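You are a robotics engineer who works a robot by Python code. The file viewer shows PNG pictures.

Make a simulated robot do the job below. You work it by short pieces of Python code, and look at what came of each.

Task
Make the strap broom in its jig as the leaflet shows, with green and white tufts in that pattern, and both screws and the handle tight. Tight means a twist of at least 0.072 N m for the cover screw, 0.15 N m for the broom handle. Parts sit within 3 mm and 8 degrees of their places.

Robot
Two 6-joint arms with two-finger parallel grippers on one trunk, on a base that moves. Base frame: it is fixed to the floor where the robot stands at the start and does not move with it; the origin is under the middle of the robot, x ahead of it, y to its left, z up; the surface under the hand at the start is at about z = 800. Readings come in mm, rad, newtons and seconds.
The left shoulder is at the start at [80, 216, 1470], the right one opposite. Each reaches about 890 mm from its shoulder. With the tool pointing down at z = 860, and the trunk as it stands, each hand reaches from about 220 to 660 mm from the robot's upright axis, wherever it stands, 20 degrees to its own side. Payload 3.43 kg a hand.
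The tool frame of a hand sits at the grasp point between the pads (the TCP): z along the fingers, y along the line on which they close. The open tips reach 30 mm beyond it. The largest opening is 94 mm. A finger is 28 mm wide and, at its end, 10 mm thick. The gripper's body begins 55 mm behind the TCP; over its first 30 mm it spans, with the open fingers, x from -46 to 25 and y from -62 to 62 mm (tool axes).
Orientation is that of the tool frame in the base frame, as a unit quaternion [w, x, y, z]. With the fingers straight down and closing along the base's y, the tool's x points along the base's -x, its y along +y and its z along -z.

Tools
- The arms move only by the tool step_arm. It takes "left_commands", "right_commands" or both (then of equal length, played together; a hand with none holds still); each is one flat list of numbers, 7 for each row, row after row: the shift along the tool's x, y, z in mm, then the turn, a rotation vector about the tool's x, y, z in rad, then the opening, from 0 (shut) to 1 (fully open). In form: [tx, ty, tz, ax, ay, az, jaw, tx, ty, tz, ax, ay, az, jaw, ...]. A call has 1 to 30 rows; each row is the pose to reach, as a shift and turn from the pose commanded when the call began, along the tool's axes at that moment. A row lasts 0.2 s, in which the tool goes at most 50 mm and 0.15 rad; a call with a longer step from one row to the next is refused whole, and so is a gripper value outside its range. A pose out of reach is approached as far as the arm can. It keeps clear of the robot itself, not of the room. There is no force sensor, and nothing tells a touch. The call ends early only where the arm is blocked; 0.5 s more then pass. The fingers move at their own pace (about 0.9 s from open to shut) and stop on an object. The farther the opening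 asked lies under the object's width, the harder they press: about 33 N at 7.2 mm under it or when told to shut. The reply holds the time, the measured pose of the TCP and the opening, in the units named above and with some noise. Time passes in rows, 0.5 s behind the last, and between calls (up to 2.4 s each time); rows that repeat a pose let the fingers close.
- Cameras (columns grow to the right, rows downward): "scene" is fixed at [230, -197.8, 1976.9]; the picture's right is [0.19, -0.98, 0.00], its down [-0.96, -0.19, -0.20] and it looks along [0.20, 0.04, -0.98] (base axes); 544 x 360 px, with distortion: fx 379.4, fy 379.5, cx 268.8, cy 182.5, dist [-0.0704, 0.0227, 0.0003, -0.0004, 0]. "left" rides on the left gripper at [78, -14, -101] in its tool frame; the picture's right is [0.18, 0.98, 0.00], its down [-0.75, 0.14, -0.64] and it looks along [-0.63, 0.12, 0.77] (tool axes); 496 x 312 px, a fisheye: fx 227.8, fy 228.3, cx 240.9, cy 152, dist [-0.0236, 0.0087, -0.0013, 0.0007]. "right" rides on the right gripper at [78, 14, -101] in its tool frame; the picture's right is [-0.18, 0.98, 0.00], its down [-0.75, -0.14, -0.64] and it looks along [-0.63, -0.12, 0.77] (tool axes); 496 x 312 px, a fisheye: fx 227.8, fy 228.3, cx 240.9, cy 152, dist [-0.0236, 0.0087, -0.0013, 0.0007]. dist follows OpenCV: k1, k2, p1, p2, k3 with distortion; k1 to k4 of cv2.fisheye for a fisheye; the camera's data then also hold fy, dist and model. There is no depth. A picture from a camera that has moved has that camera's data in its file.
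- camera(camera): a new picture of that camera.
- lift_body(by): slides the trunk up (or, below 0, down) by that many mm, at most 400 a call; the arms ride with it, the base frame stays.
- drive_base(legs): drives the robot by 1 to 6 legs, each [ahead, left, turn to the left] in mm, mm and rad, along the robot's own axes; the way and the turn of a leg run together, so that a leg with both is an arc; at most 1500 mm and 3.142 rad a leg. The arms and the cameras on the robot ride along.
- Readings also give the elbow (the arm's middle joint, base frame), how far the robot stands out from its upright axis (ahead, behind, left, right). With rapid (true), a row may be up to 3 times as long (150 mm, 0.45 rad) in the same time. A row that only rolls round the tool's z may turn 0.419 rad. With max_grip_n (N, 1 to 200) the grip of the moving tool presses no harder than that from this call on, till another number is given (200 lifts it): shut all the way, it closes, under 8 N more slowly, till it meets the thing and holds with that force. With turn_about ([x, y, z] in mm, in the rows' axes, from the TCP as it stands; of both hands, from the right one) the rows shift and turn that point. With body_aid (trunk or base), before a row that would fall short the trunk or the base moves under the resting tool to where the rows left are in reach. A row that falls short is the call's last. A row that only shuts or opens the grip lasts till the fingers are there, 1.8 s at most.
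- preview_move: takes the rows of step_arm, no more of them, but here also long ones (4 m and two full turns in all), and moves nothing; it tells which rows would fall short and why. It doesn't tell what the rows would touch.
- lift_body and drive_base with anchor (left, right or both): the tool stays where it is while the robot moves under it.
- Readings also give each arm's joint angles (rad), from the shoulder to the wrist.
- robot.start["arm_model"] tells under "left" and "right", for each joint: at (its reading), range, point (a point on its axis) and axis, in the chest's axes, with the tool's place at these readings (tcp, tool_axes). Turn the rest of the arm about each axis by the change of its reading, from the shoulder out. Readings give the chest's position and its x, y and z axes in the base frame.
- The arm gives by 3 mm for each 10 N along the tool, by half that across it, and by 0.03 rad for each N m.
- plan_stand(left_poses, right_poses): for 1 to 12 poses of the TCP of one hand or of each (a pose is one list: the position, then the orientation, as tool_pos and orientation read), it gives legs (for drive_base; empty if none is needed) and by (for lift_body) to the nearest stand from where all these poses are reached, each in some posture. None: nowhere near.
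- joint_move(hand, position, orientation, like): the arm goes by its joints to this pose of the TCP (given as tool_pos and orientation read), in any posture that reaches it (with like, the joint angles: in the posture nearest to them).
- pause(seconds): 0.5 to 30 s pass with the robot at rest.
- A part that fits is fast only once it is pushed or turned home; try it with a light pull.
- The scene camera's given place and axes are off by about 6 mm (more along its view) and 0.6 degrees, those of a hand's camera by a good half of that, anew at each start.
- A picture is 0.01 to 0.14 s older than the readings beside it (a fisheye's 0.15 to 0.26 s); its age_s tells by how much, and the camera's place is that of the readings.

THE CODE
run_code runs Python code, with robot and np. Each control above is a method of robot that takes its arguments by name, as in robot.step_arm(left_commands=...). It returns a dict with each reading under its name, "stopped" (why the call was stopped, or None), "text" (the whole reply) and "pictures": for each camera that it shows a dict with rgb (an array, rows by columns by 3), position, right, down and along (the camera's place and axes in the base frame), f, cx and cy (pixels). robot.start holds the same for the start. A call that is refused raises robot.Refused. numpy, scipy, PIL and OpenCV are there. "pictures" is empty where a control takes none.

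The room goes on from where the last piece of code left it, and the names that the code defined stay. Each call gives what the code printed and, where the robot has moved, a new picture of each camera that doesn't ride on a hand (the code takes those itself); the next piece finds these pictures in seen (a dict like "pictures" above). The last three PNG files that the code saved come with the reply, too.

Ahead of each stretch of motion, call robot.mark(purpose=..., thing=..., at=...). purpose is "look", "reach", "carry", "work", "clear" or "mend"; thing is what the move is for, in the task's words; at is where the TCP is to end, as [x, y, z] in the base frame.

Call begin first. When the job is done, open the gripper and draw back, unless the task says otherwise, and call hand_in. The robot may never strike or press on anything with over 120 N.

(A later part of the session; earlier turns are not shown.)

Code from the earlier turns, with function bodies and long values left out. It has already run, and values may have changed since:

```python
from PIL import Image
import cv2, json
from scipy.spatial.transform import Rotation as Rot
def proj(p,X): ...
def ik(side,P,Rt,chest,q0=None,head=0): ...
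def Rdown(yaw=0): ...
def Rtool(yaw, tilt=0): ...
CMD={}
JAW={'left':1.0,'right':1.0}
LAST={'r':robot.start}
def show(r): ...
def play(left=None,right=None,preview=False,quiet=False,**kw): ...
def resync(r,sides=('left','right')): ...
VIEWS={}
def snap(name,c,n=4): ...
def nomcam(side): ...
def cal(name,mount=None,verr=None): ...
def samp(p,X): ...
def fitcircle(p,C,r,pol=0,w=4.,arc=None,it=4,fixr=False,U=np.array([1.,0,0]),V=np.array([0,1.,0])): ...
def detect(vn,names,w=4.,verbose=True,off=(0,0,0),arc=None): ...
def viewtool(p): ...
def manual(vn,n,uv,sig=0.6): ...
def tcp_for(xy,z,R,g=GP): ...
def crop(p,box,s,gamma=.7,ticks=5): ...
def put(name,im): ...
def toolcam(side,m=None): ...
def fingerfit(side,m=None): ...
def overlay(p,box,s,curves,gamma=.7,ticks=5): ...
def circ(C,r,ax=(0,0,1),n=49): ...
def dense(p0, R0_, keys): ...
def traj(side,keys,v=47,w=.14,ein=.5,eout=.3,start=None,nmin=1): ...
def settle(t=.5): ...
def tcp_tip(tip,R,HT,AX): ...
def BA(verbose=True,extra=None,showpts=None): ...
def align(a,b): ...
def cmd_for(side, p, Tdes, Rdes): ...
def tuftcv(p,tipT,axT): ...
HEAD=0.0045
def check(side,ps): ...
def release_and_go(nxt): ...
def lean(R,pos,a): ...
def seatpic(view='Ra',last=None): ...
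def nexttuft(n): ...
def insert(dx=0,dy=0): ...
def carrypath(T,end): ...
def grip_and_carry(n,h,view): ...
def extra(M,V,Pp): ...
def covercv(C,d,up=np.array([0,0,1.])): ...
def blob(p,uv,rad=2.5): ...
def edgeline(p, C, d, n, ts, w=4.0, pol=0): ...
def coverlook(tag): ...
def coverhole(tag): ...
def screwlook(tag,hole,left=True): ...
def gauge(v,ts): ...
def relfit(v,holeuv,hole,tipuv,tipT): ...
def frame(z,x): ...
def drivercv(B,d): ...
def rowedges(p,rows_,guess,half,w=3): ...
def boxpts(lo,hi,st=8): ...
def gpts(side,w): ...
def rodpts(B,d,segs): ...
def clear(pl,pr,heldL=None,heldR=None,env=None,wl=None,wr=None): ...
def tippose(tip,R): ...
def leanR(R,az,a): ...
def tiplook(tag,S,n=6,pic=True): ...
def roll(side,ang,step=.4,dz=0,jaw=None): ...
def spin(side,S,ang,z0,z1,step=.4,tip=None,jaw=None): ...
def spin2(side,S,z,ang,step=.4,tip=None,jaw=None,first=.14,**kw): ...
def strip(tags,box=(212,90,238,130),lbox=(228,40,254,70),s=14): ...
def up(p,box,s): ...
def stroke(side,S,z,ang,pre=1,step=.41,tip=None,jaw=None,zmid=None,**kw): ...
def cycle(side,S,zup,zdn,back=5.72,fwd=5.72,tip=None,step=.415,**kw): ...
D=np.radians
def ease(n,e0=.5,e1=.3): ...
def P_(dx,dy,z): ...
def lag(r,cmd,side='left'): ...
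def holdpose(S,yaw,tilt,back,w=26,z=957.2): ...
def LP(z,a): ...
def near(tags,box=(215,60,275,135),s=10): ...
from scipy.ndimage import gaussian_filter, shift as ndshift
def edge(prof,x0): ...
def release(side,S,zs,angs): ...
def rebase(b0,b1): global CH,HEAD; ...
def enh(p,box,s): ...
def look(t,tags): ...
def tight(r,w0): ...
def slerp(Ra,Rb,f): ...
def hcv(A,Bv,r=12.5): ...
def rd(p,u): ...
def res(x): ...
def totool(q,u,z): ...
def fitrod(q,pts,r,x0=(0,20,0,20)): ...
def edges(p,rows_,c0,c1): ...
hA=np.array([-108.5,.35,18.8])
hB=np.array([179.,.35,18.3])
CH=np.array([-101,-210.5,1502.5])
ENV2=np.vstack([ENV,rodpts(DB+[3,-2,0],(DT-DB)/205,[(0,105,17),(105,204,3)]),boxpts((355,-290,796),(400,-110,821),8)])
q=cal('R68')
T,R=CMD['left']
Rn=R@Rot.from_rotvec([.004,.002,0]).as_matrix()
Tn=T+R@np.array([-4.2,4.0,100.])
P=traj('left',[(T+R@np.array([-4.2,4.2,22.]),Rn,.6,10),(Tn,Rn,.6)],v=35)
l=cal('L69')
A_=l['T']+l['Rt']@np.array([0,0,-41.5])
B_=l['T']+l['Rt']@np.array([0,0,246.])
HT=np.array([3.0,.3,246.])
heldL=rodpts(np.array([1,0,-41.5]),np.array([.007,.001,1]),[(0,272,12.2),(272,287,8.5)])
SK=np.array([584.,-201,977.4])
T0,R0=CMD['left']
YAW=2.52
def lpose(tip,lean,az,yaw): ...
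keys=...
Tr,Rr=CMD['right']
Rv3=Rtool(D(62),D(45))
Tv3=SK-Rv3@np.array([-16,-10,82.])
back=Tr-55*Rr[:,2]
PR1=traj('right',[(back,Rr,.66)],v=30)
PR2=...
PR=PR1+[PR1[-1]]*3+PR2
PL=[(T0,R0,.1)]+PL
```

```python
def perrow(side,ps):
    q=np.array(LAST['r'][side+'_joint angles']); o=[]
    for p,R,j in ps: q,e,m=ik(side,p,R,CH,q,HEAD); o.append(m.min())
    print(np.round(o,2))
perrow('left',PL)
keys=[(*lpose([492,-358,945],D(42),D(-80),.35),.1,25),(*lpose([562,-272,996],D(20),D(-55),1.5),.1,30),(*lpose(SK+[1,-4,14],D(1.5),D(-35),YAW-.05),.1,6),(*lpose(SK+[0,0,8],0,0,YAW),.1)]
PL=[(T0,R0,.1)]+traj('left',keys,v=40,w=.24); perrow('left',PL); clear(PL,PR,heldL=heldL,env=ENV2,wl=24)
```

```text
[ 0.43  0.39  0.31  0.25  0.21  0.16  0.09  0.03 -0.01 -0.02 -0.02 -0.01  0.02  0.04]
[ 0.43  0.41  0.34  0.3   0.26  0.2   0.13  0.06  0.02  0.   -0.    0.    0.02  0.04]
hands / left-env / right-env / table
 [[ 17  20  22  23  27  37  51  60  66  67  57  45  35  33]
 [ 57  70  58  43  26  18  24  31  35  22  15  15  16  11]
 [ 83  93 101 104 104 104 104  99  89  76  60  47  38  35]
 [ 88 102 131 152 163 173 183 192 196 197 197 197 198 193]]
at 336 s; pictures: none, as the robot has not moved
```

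```python
keys=[(*lpose([515,-362,968],D(41),D(-78),.45),.1,25),(*lpose([596,-275,992],D(19),D(-65),1.55),.1,30),(*lpose(SK+[1,-5,14],D(1.2),D(-50),YAW-.05),.1,6),(*lpose(SK+[0,0,8],0,0,YAW),.1)]
PL=[(T0,R0,.1)]+traj('left',keys,v=40,w=.24); perrow('left',PL); clear(PL,PR,heldL=heldL,env=ENV2,wl=24); print(len(PL),len(PR))
```

```text
[0.43 0.41 0.36 0.3  0.26 0.22 0.17 0.13 0.1  0.07 0.05 0.03 0.03 0.04]
hands / left-env / right-env / table
 [[ 17  15  10  10  28  50  69  80  81  76  60  45  35  33]
 [ 57  71  53  39  20  18  23  29  32  27  15  14  15  11]
 [ 83  93 101 104 104 104 104  99  89  76  60  47  38  35]
 [ 88 104 135 164 174 179 184 190 193 195 195 196 197 193]]
14 14
at 336 s; pictures: none, as the robot has not moved
```

```python
back=Tr-72*Rr[:,2]+[-8,0,0]
PR1=[(Tr,Rr,.66)]+traj('right',[(back,Rr,.66)],v=42,ein=.7,eout=.6)
PLx=[(T0,R0,.1)]*2+PL
PR2=traj('right',[(np.array([485,-335,1068.]),slerp(Rr,Rv3,.4),.66,20),(Tv3,Rv3,.66)],start=(back,Rr),nmin=len(PLx)-len(PR1)-3)
PR=PR1+[PR1[-1]]*3+PR2
assert check('right',PR); clear(PLx,PR,heldL=heldL,env=ENV2,wl=24)
robot.mark(purpose='carry',thing='broom handle, to the socket',at=[float(v) for v in PL[-1][0]])
r=play(right=PR[:1],quiet=True); assert r['right_width']>50
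r=play(left=PLx[1:]+[PLx[-1]],right=PR[1:]+[PR[-1]],rapid=True)
snap('R70','right',12); snap('L70','left',12); q=cal('R70'); l=cal('L70')
def sockcv(l,SK):
    tip=l['T']+l['Rt']@HT; d=l['Rt']@np.array([.007,.001,1]); print('tip',tip)
    return [(circ(SK,9.3),(0,255,255)),(circ(SK,17),(0,255,255)),(circ(tip,8.5,d),(255,0,255)),(circ(tip-15.5*d,12,d),(255,0,0))]
cv=sockcv(l,SK); u=proj(q,SK)[0].round().astype(int); BQ=(u[0]-35,u[1]-35,u[0]+35,u[1]+50)
put('a.png',np.hstack([overlay(q,BQ,11,cv)[::-1,::-1],crop(q,BQ,11,gamma=.5,ticks=0)[::-1,::-1]]))
put('b.png',np.hstack([overlay(l,(216,12,266,66),16,cv),crop(l,(216,12,266,66),16,gamma=.5)]))
```

```text
rows 16 margins [1.71 1.48 1.04 2.04 0.13 1.49] err 0.0 q end [-0.08  0.41  0.    1.23  0.68 -1.23 -1.1 ]
hands / left-env / right-env / table
 [[ 17  19  36  47  33  28  44  56  61  62  59  52  45  38  33  33]
 [ 57  57  57  71  53  39  20  18  23  29  32  27  15  14  15  11]
 [ 79  90 108 119 119 119 119 112 100  88  76  64  54  44  37  35]
 [ 88  88  88 104 135 164 174 179 184 190 193 195 195 196 197 193]]
left [ 581.2 -197.7 1232.6] w 24.4 err [-0.54  1.31  1.2 ] [-1. -2.  4.] q [-0.33, 1.028, 0.0, 0.955, 0.0, -1.979, 2.85]
right [ 546.2 -259.7 1023.9] w 61.8 err [ 3.56 -2.21 -0.17] [-6.  4.  1.] q [-0.075, 0.419, 0.0, 1.222, 0.681, -1.239, -1.1]
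t 340.7 stopped None base [-104.0, -210.3, 0.004] chest [-100.4, -209.7, 1501.4]
tip [ 583.53 -199.55  986.63]
at 341 s; pictures: scene, a.png, b.png
```

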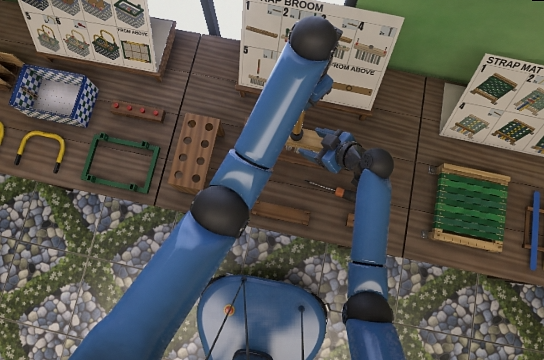

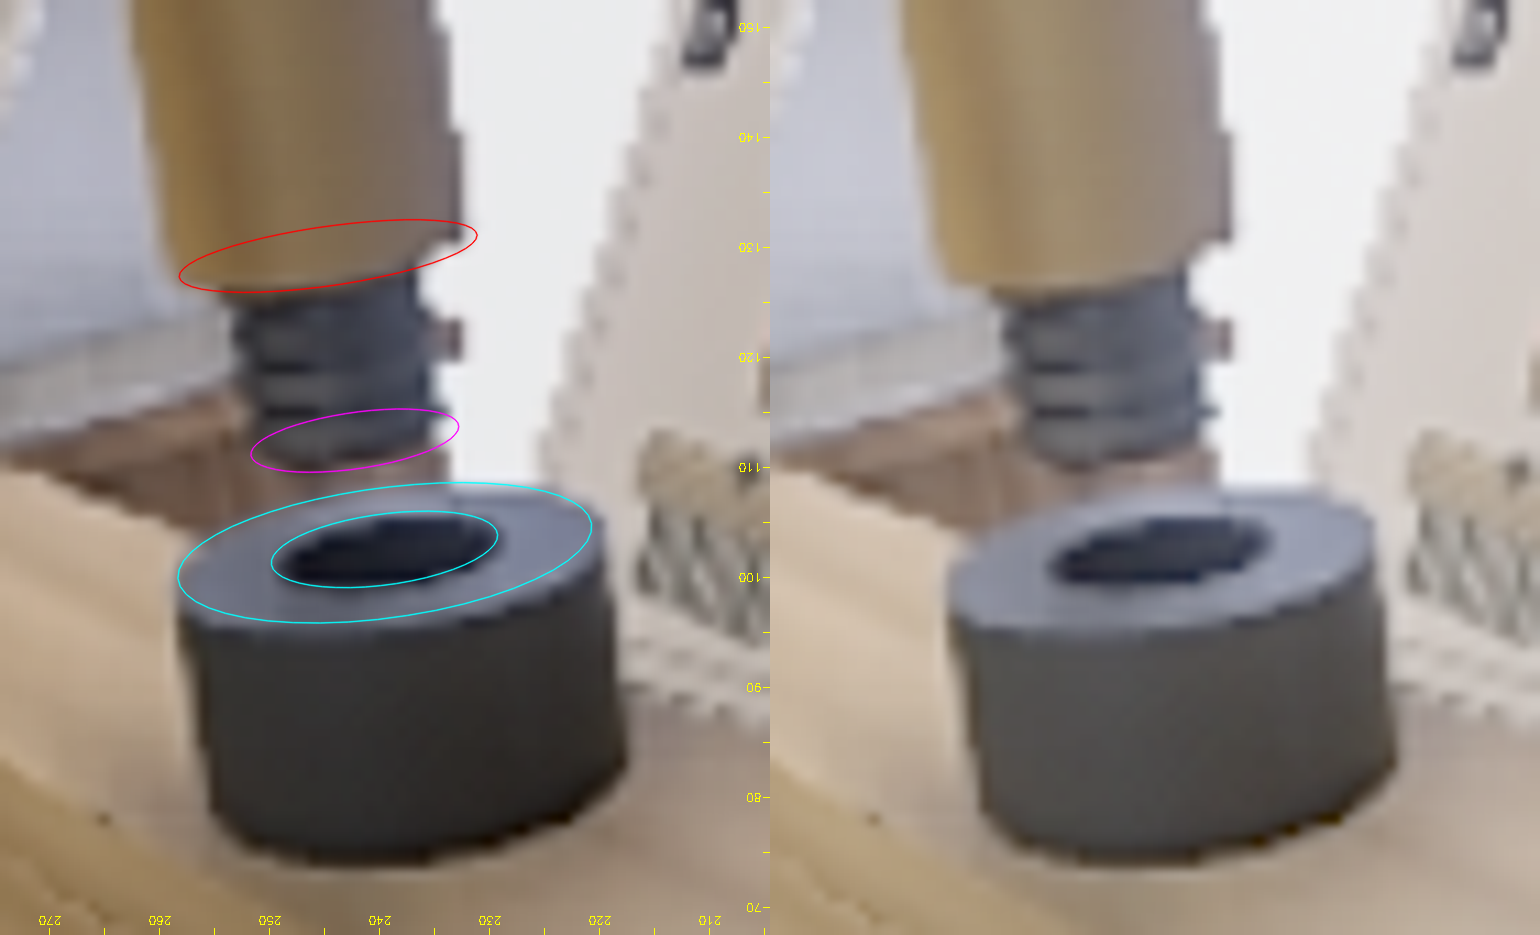

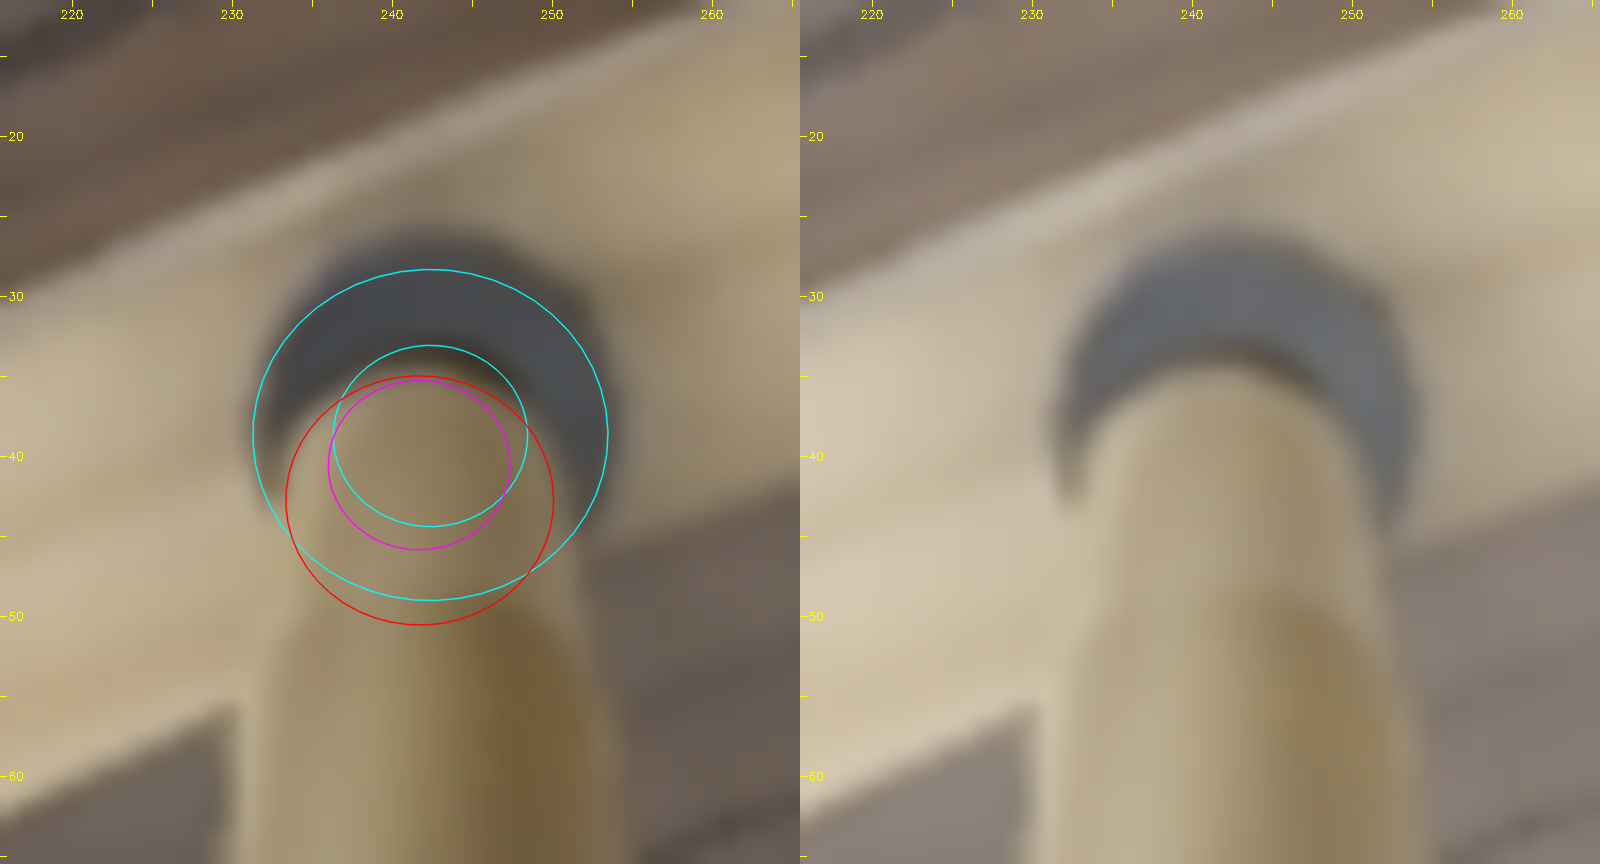

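```python
T,R=CMD['left']; sh=np.array([1.2,-2.6,0])
robot.mark(purpose='carry',thing='broom handle, into the socket',at=[float(v) for v in T+sh-[0,0,13]])
r=play(left=[(T+sh-[0,0,2],R,.1),(T+sh-[0,0,5],R,.1),(T+sh-[0,0,10],R,.1),(T+sh-[0,0,13],R,.1)])
def hlook(t,tags):
    snap('R'+t,'right',12); snap('L'+t,'left',12); tags=tags+[t]
    top=[]; 
    for k in tags:
        im=crop(VIEWS['R'+k],(214,80,264,140),8,gamma=.5,ticks=0)[::-1,::-1].copy()
        for v in range(80,140,5):
            c=int((140-v-.5)*8); cv2.line(im,(0,c),(8,c),(255,0,0),1); cv2.putText(im,str(v),(10,c+4),0,.38,(255,0,0),1)
        cv2.putText(im,k,(330,24),0,.7,(255,0,0),2); top.append(im)
    put('a.png',np.vstack([np.hstack(top),np.hstack([crop(VIEWS['L'+k],(217,18,267,68),8,gamma=.6) for k in tags])]))
hlook('71',['70'])
```

```text
left [ 582.  -201.6 1220. ] w 24.4 err [-0.94  0.01  1.6 ] [ 1. -3.  2.] q [-0.337, 1.025, 0.0, 0.916, -0.003, -1.941, 2.854]
right [ 545.9 -259.4 1024.1] w 61.8 err [ 3.26 -1.91  0.03] [-5.  3.  2.] q [-0.073, 0.419, 0.0, 1.222, 0.681, -1.239, -1.1]
t 341.7 stopped None base [-104.0, -210.3, 0.004] chest [-100.6, -209.3, 1501.5]
at 342 s; pictures: scene, a.png
```

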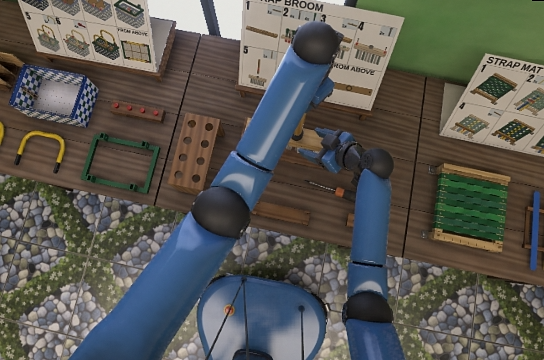

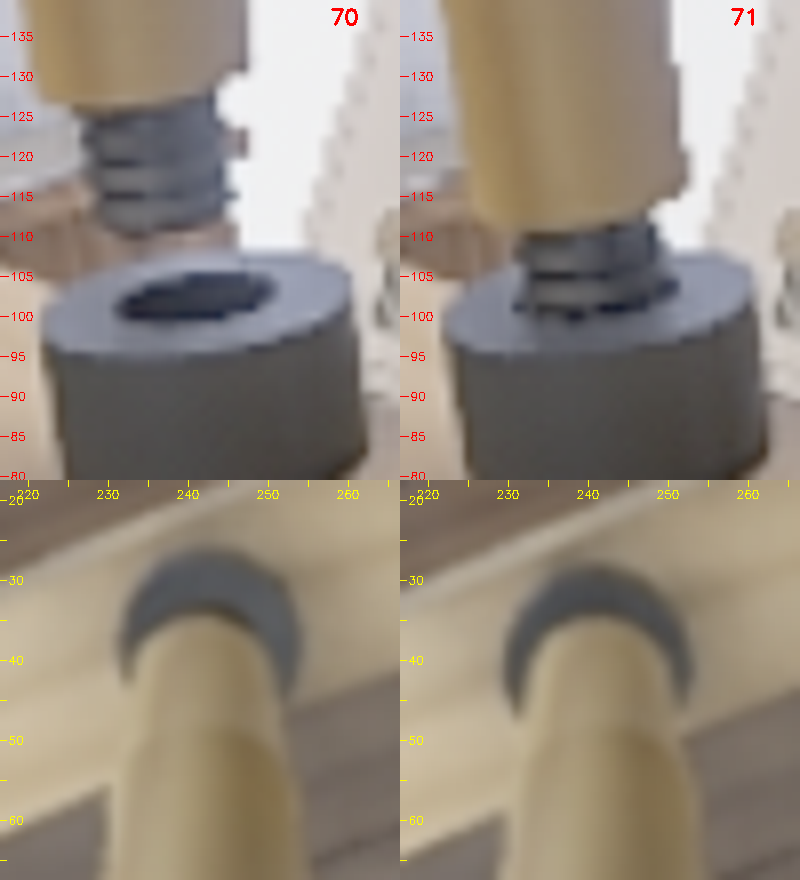

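```python
def feed(side,S,z0,z1,ang,pre=1,step=.41,tip=None,jaw=None):
    tip=HT if tip is None else tip
    T,R=CMD[side]; j=JAW[side] if jaw is None else jaw; n=int(np.ceil(abs(ang)/step)); out=[]
    for k in [0]*pre+list(range(1,n+1)):
        Rk=R@Rot.from_euler('z',ang*k/n).as_matrix(); o=Rk@tip
        out.append((np.array([S[0]-o[0],S[1]-o[1],z0+(z1-z0)*k/n]),Rk,j))
    return out
T,R=CMD['left']; SH=(T+R@HT)[:2]+[0,.3]; print(SH,T)
robot.mark(purpose='work',thing='broom handle',at=[float(SH[0]),float(SH[1]),1207.])
r=play(left=feed('left',SH,T[2]-4,T[2]-5.5,2.85),rapid=True); print(lag(r,CMD['left']))
hlook('72',['70','71'])
```

```text
[ 585.2 -203.3] [ 582.94 -201.61 1218.4 ]
left [ 586.1 -202.1 1217.3] w 24.4 err [-1.84  2.46  4.4 ] [0. 0. 9.] q [-0.335, 1.045, 0.0, 0.867, 0.0, -1.913, 0.01]
right [ 545.6 -257.  1024.1] w 61.8 err [2.96 0.49 0.03] [-4.  2.  4.] q [-0.075, 0.419, 0.0, 1.22, 0.681, -1.237, -1.101]
t 343.9 stopped None base [-104.0, -210.2, 0.004] chest [-102.6, -208.3, 1500.3]
(array([0.3 , 0.74, 9.  ]), array([0.  , 0.  , 8.58]), array([-0.34,  1.04,  0.  ,  0.87,  0.  , -1.91,  0.01]))
at 344 s; pictures: scene, a.png
```

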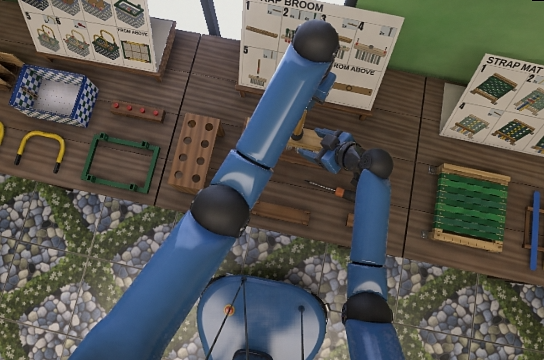

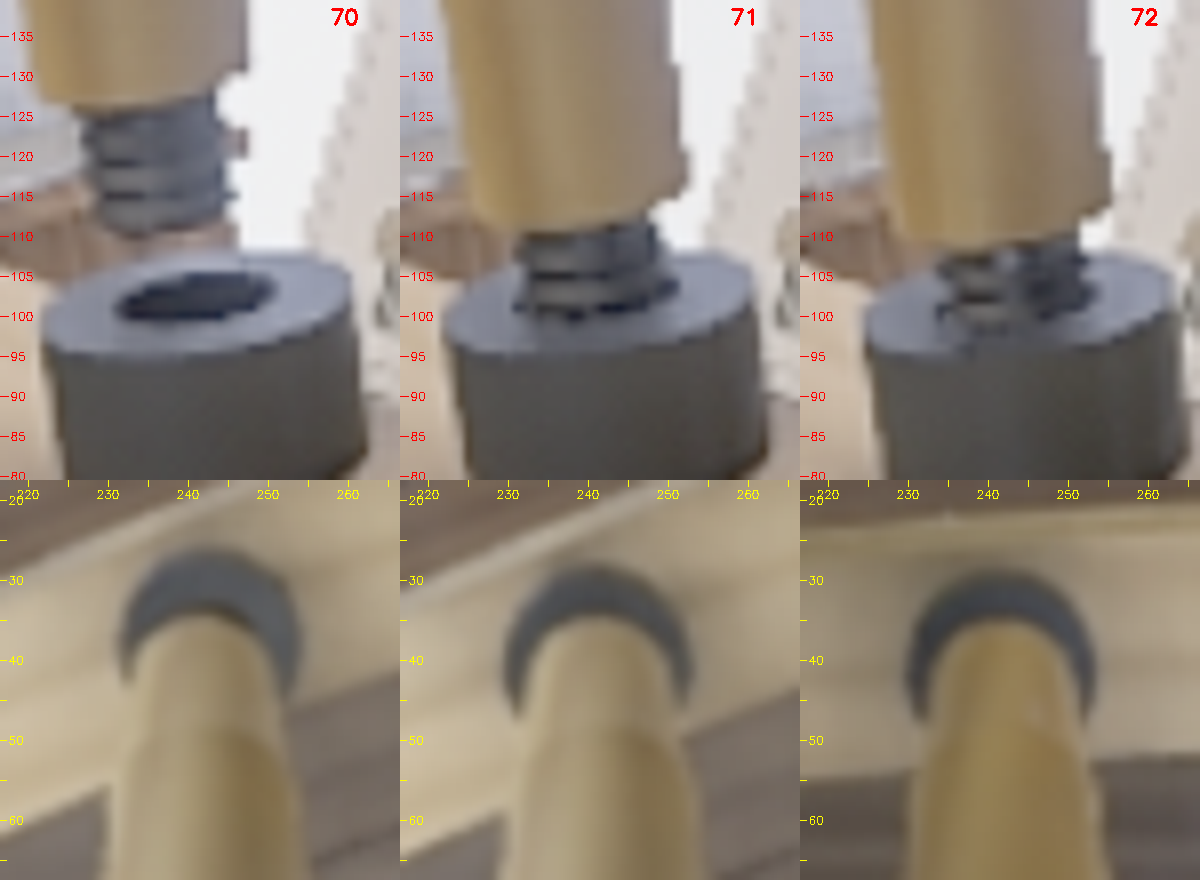

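```python
T,R=CMD['left']
r=play(left=feed('left',SH,T[2],T[2]-1.3,2.85,pre=0),rapid=True); print(lag(r,CMD['left']))
hlook('73',['71','72'])
```

```text
left [ 581.6 -203.3 1216. ] w 24.4 err [-0.61 -0.41  4.4 ] [-0. -4.  6.] q [-0.339, 1.019, 0.0, 0.916, -0.003, -1.93, -2.84]
right [ 545.6 -258.3 1023.6] w 61.8 err [ 2.96 -0.81 -0.47] [-6.  3.  4.] q [-0.075, 0.419, 0.0, 1.22, 0.681, -1.237, -1.101]
t 345.6 stopped None base [-104.0, -210.4, 0.003] chest [-100.9, -210.8, 1500.4]
(array([ 0.95, -5.85,  5.07]), array([-0.08, -4.  ,  6.41]), array([-0.34,  1.02,  0.  ,  0.92, -0.  , -1.93, -2.84]))
at 346 s; pictures: scene, a.png
```

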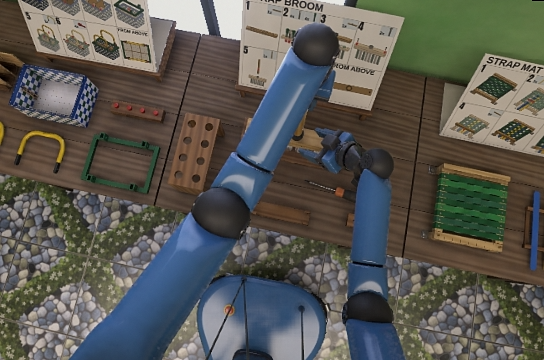

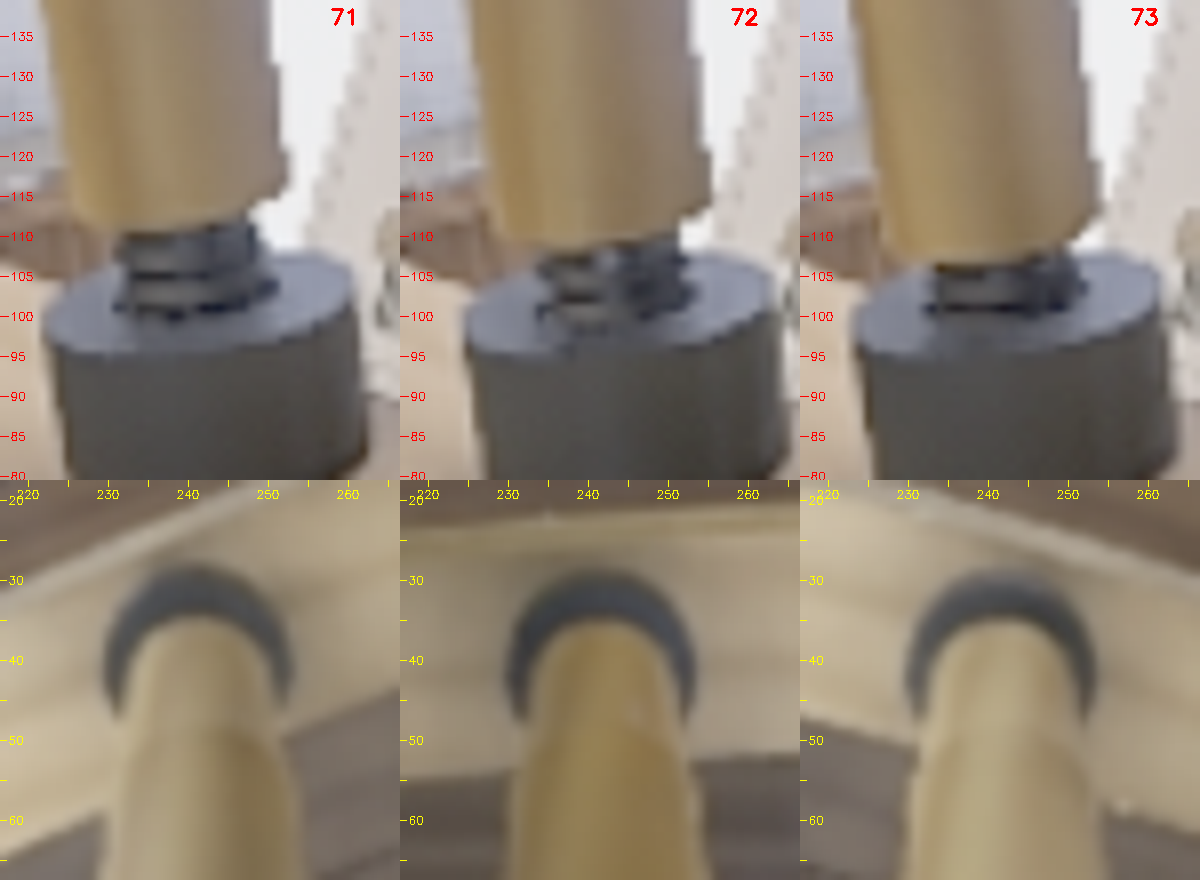

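```python
T,R=CMD['left']; SH=np.array([585.5,-203.1]); Z=np.zeros(3)
Tu=np.array([T[0]+1.5,T[1],1214.8])
r=play(left=[(Tu,R,.1),(Tu,R,.46)],quiet=True); print(r['left_width'])
assert r['left_width']>38
r=play(left=feed('left',SH,1214.8,1214.,-5.7,pre=0,tip=Z),rapid=True)
hlook('74',['72','73']); put('b.png',crop(VIEWS['L74'],(190,10,300,210),5))
```

```text
43.2
left [ 584.  -202.  1214.4] w 43.2 err [-1.5  1.1  0.4] [-1. -4.  4.] q [-0.337, 1.025, 0.0, 0.901, 0.0, -1.92, 2.857]
right [ 546.  -258.6 1023.2] w 61.8 err [ 3.36 -1.11 -0.87] [-6.  3.  4.] q [-0.075, 0.419, 0.0, 1.22, 0.681, -1.237, -1.101]
t 350.3 stopped None base [-104.0, -210.3, 0.004] chest [-101.0, -211.3, 1501.7]
at 350 s; pictures: scene, a.png, b.png
```

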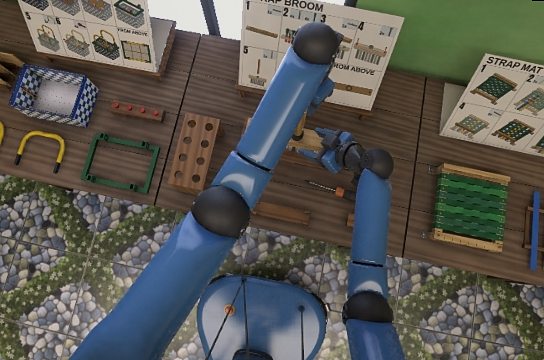

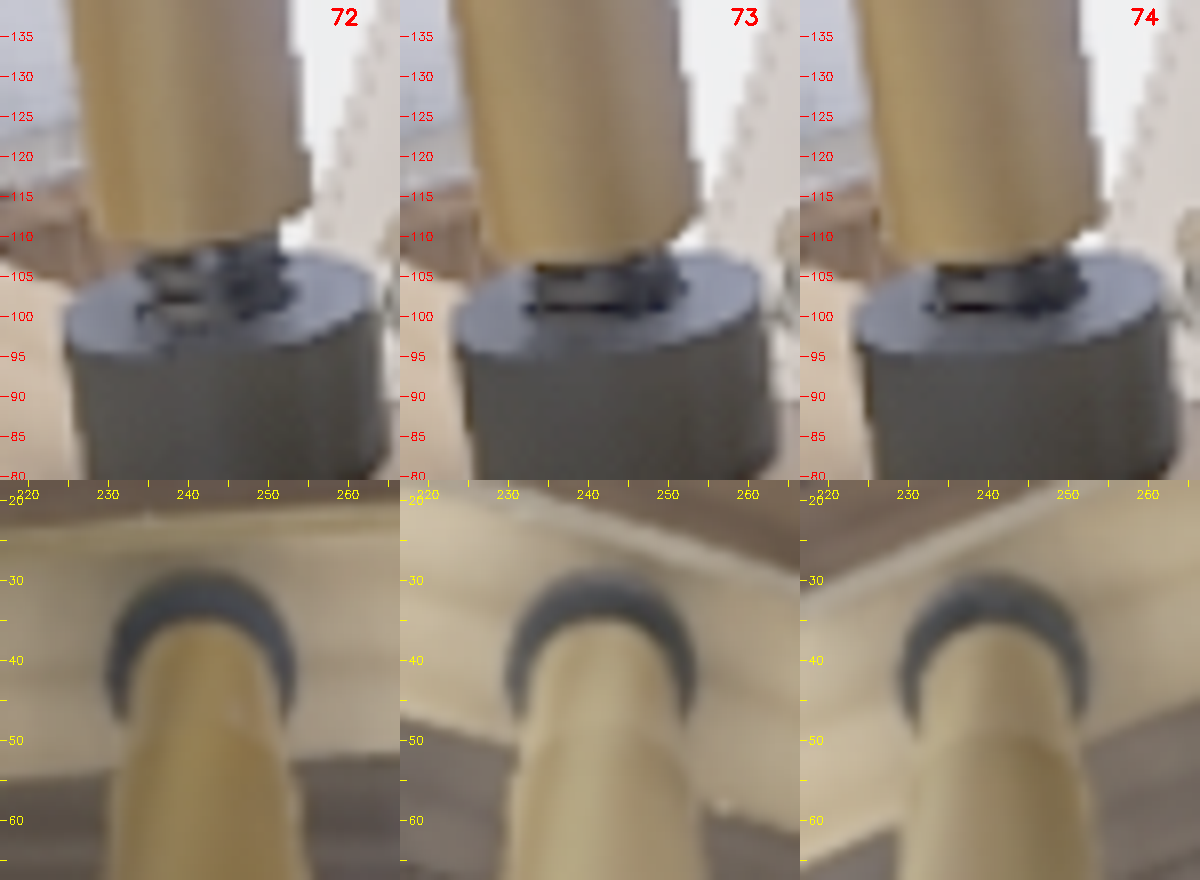

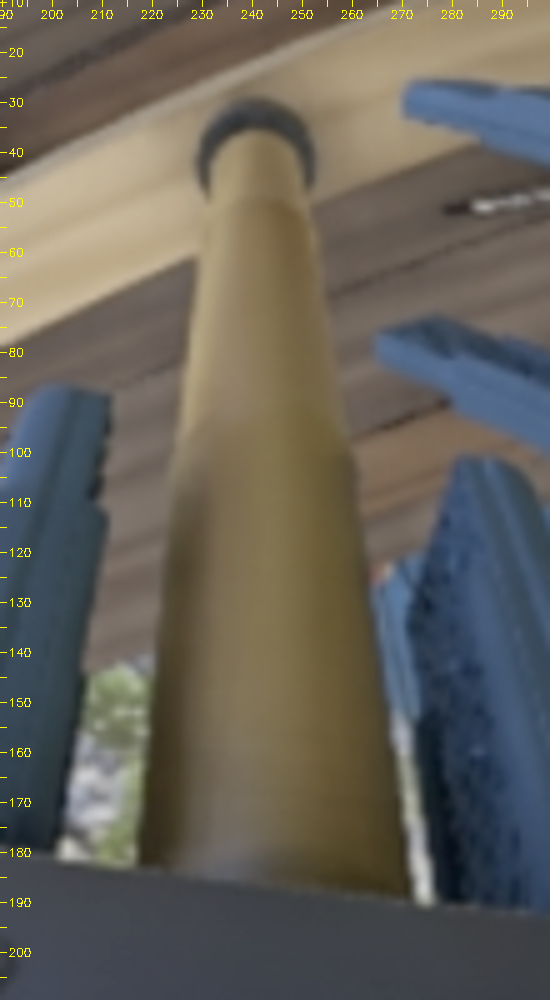

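```python
T,R=CMD['left']
r=play(left=[(T,R,.1)]+feed('left',SH,1213.5,1209.3,5.7,pre=0,tip=Z,jaw=.1),rapid=True); print(lag(r,CMD['left']))
hlook('75',['73','74'])
```

```text
left [ 583.8 -202.8 1210.2] w 24.3 err [-1.7  0.3  0.9] [ 2. -4.  4.] q [-0.337, 1.028, 0.0, 0.88, -0.003, -1.906, -2.843]
right [ 545.8 -258.6 1023.4] w 61.8 err [ 3.16 -1.11 -0.67] [-6.  3.  4.] q [-0.075, 0.419, 0.0, 1.22, 0.681, -1.237, -1.101]
t 354.4 stopped None base [-104.0, -210.3, 0.003] chest [-101.4, -211.3, 1501.7]
(array([ 1.98, -3.02,  3.99]), array([ 1.92, -4.04,  4.41]), array([-0.34,  1.03,  0.  ,  0.88, -0.  , -1.91, -2.84]))
at 354 s; pictures: scene, a.png
```

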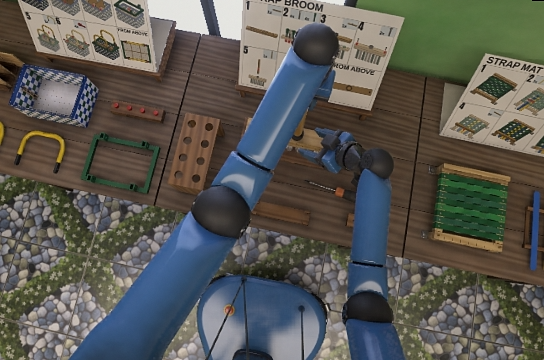

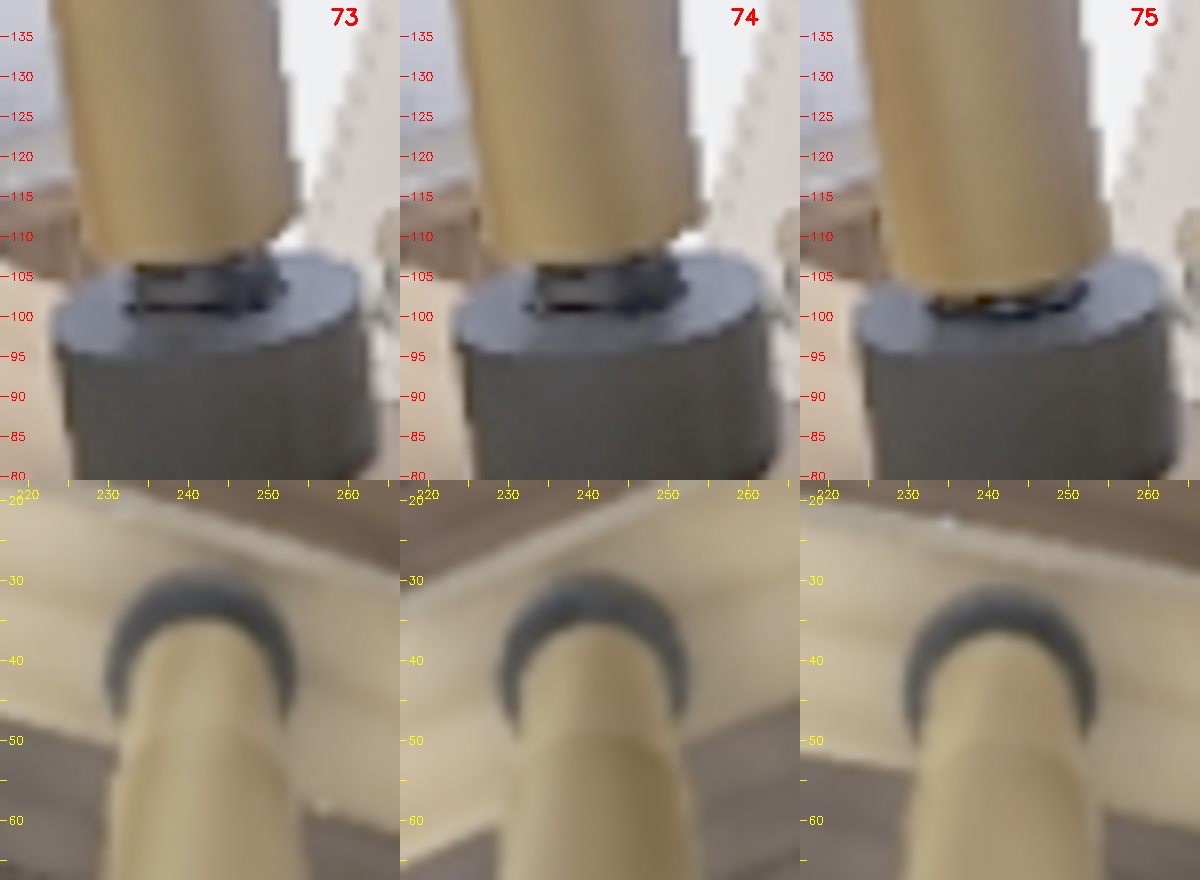

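```python
def regrip(back=5.7,z=1212.):
    T,R=CMD['left']
    r=play(left=[(T,R,.46)]+feed('left',SH,T[2],z,-back,pre=0,tip=Z,jaw=.46),rapid=True,quiet=True); return r
def hturn(ang,close=False,step=.41,extra=0):
    T,R=CMD['left']
    r=play(left=([(T,R,.1)] if close else [])+feed('left',SH,T[2],T[2]-ang*4/6.283-extra,ang,pre=0,tip=Z,jaw=.1,step=step),rapid=True,quiet=True)
    e=lag(r,CMD['left'])[0][2]; print('lag %.1f dz %.1f w %.1f J7 %.2f'%(e,r['left_tool_pos'][2]-CMD['left'][0][2],r['left_width'],r['left_joint angles'][6]),r['stopped']); return e>15
regrip(); done=hturn(4.3,True,extra=.7)
for a in (.7,.7):
    if not done: done=hturn(a,step=.35)
print(done); hlook('76',['74','75'])
```

```text
lag 4.3 dz 0.8 w 24.1 J7 -1.44 None
lag 2.0 dz 0.9 w 24.1 J7 -2.15 None
lag 3.0 dz 1.4 w 24.1 J7 -2.84 None
False
at 365 s; pictures: scene, a.png
```

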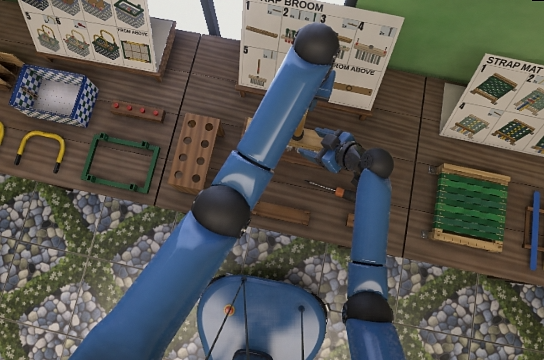

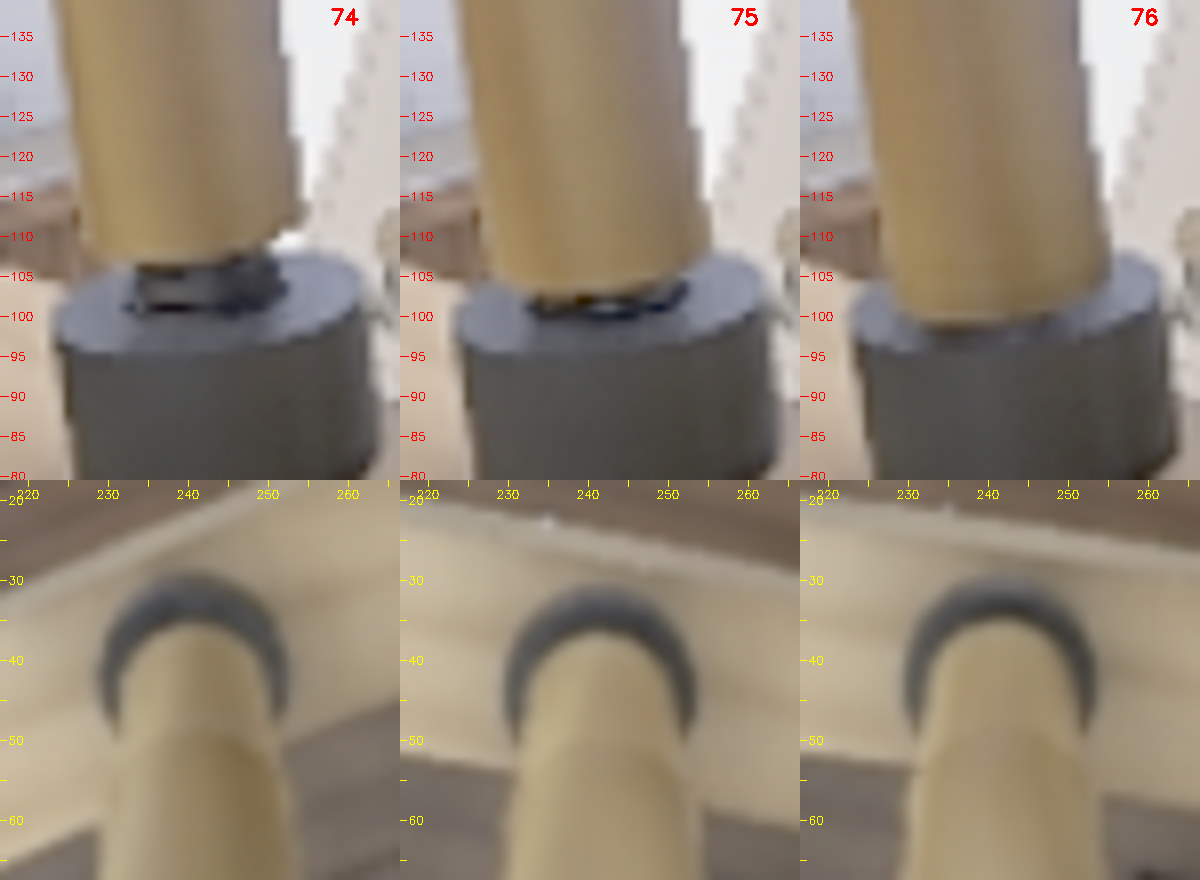

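```python
regrip(back=4.1,z=1210.); done=hturn(.8,True,extra=.3)
for a in (.6,.6,.6,.6):
    if not done: done=hturn(a,step=.3,extra=-.2)
print(done); hlook('77',['75','76'])
put('b.png',np.hstack([crop(VIEWS['L'+t],(205,25,285,190),6) for t in ['76','77']]))
```

```text
lag 1.0 dz 0.1 w 24.3 J7 0.45 None
lag 1.3 dz 1.2 w 24.3 J7 -0.14 None
lag 8.0 dz 0.4 w 24.3 J7 -0.74 None
lag 13.4 dz 0.6 w 24.2 J7 -1.33 None
lag 11.7 dz 0.4 w 24.4 J7 -1.94 None
False
at 373 s; pictures: scene, a.png, b.png
```

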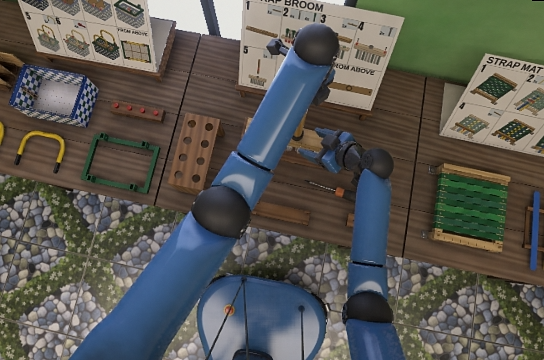

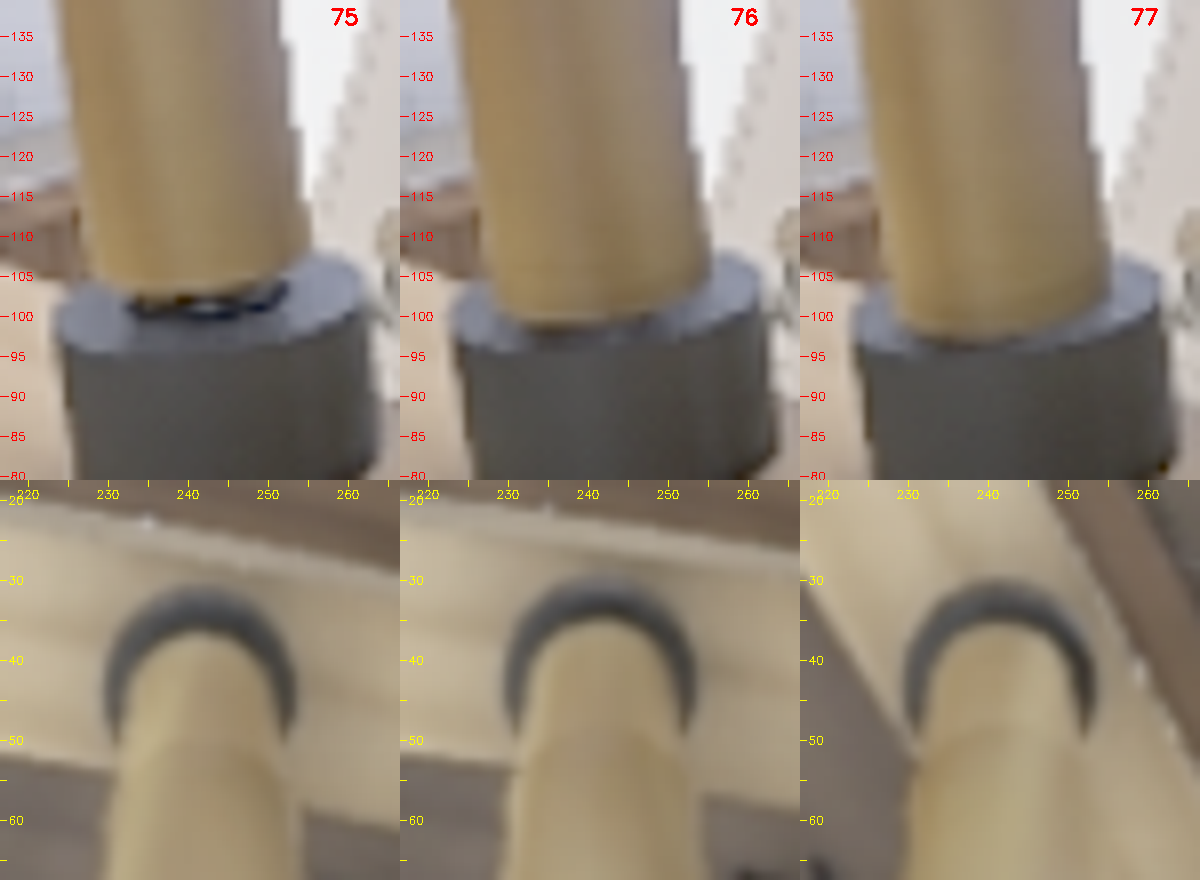

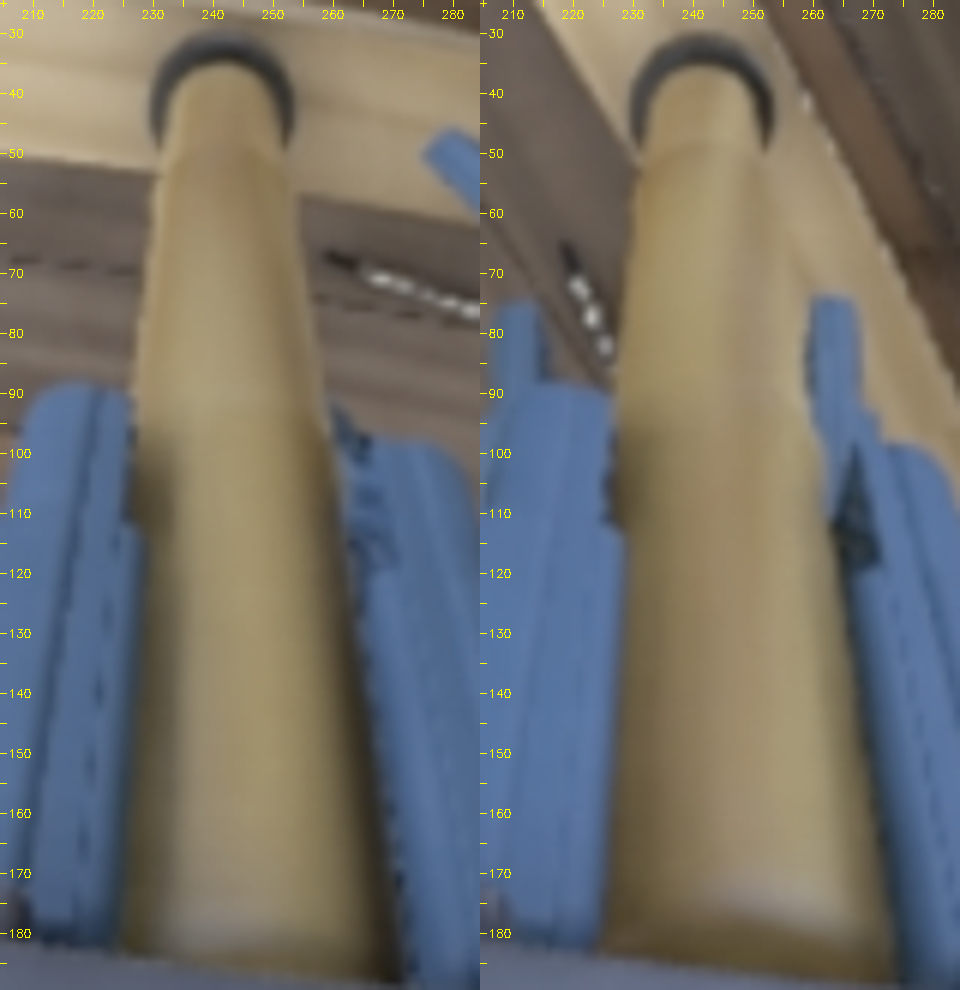

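```python
hturn(.45,step=.23,extra=-.2); hlook('78',['76','77'])
def grain(t,box=(218,100,268,175)):
    a=VIEWS['R'+t]['f32'][box[1]:box[3],box[0]:box[2]]; g=a[...,0]/np.maximum(a[...,1],1)*100+a.mean(2)*.3; h=gaussian_filter(g,(3,.5))-gaussian_filter(g,(3,4))
    return np.array(Image.fromarray(np.clip(128+h*40,0,255).astype(np.uint8)).resize((400,600),Image.BICUBIC))[::-1,::-1]
put('b.png',np.hstack([grain(t) for t in ['75','76','77','78']]))
```

```text
lag 14.0 dz 0.4 w 24.4 J7 -2.38 None
at 374 s; pictures: scene, a.png, b.png
```

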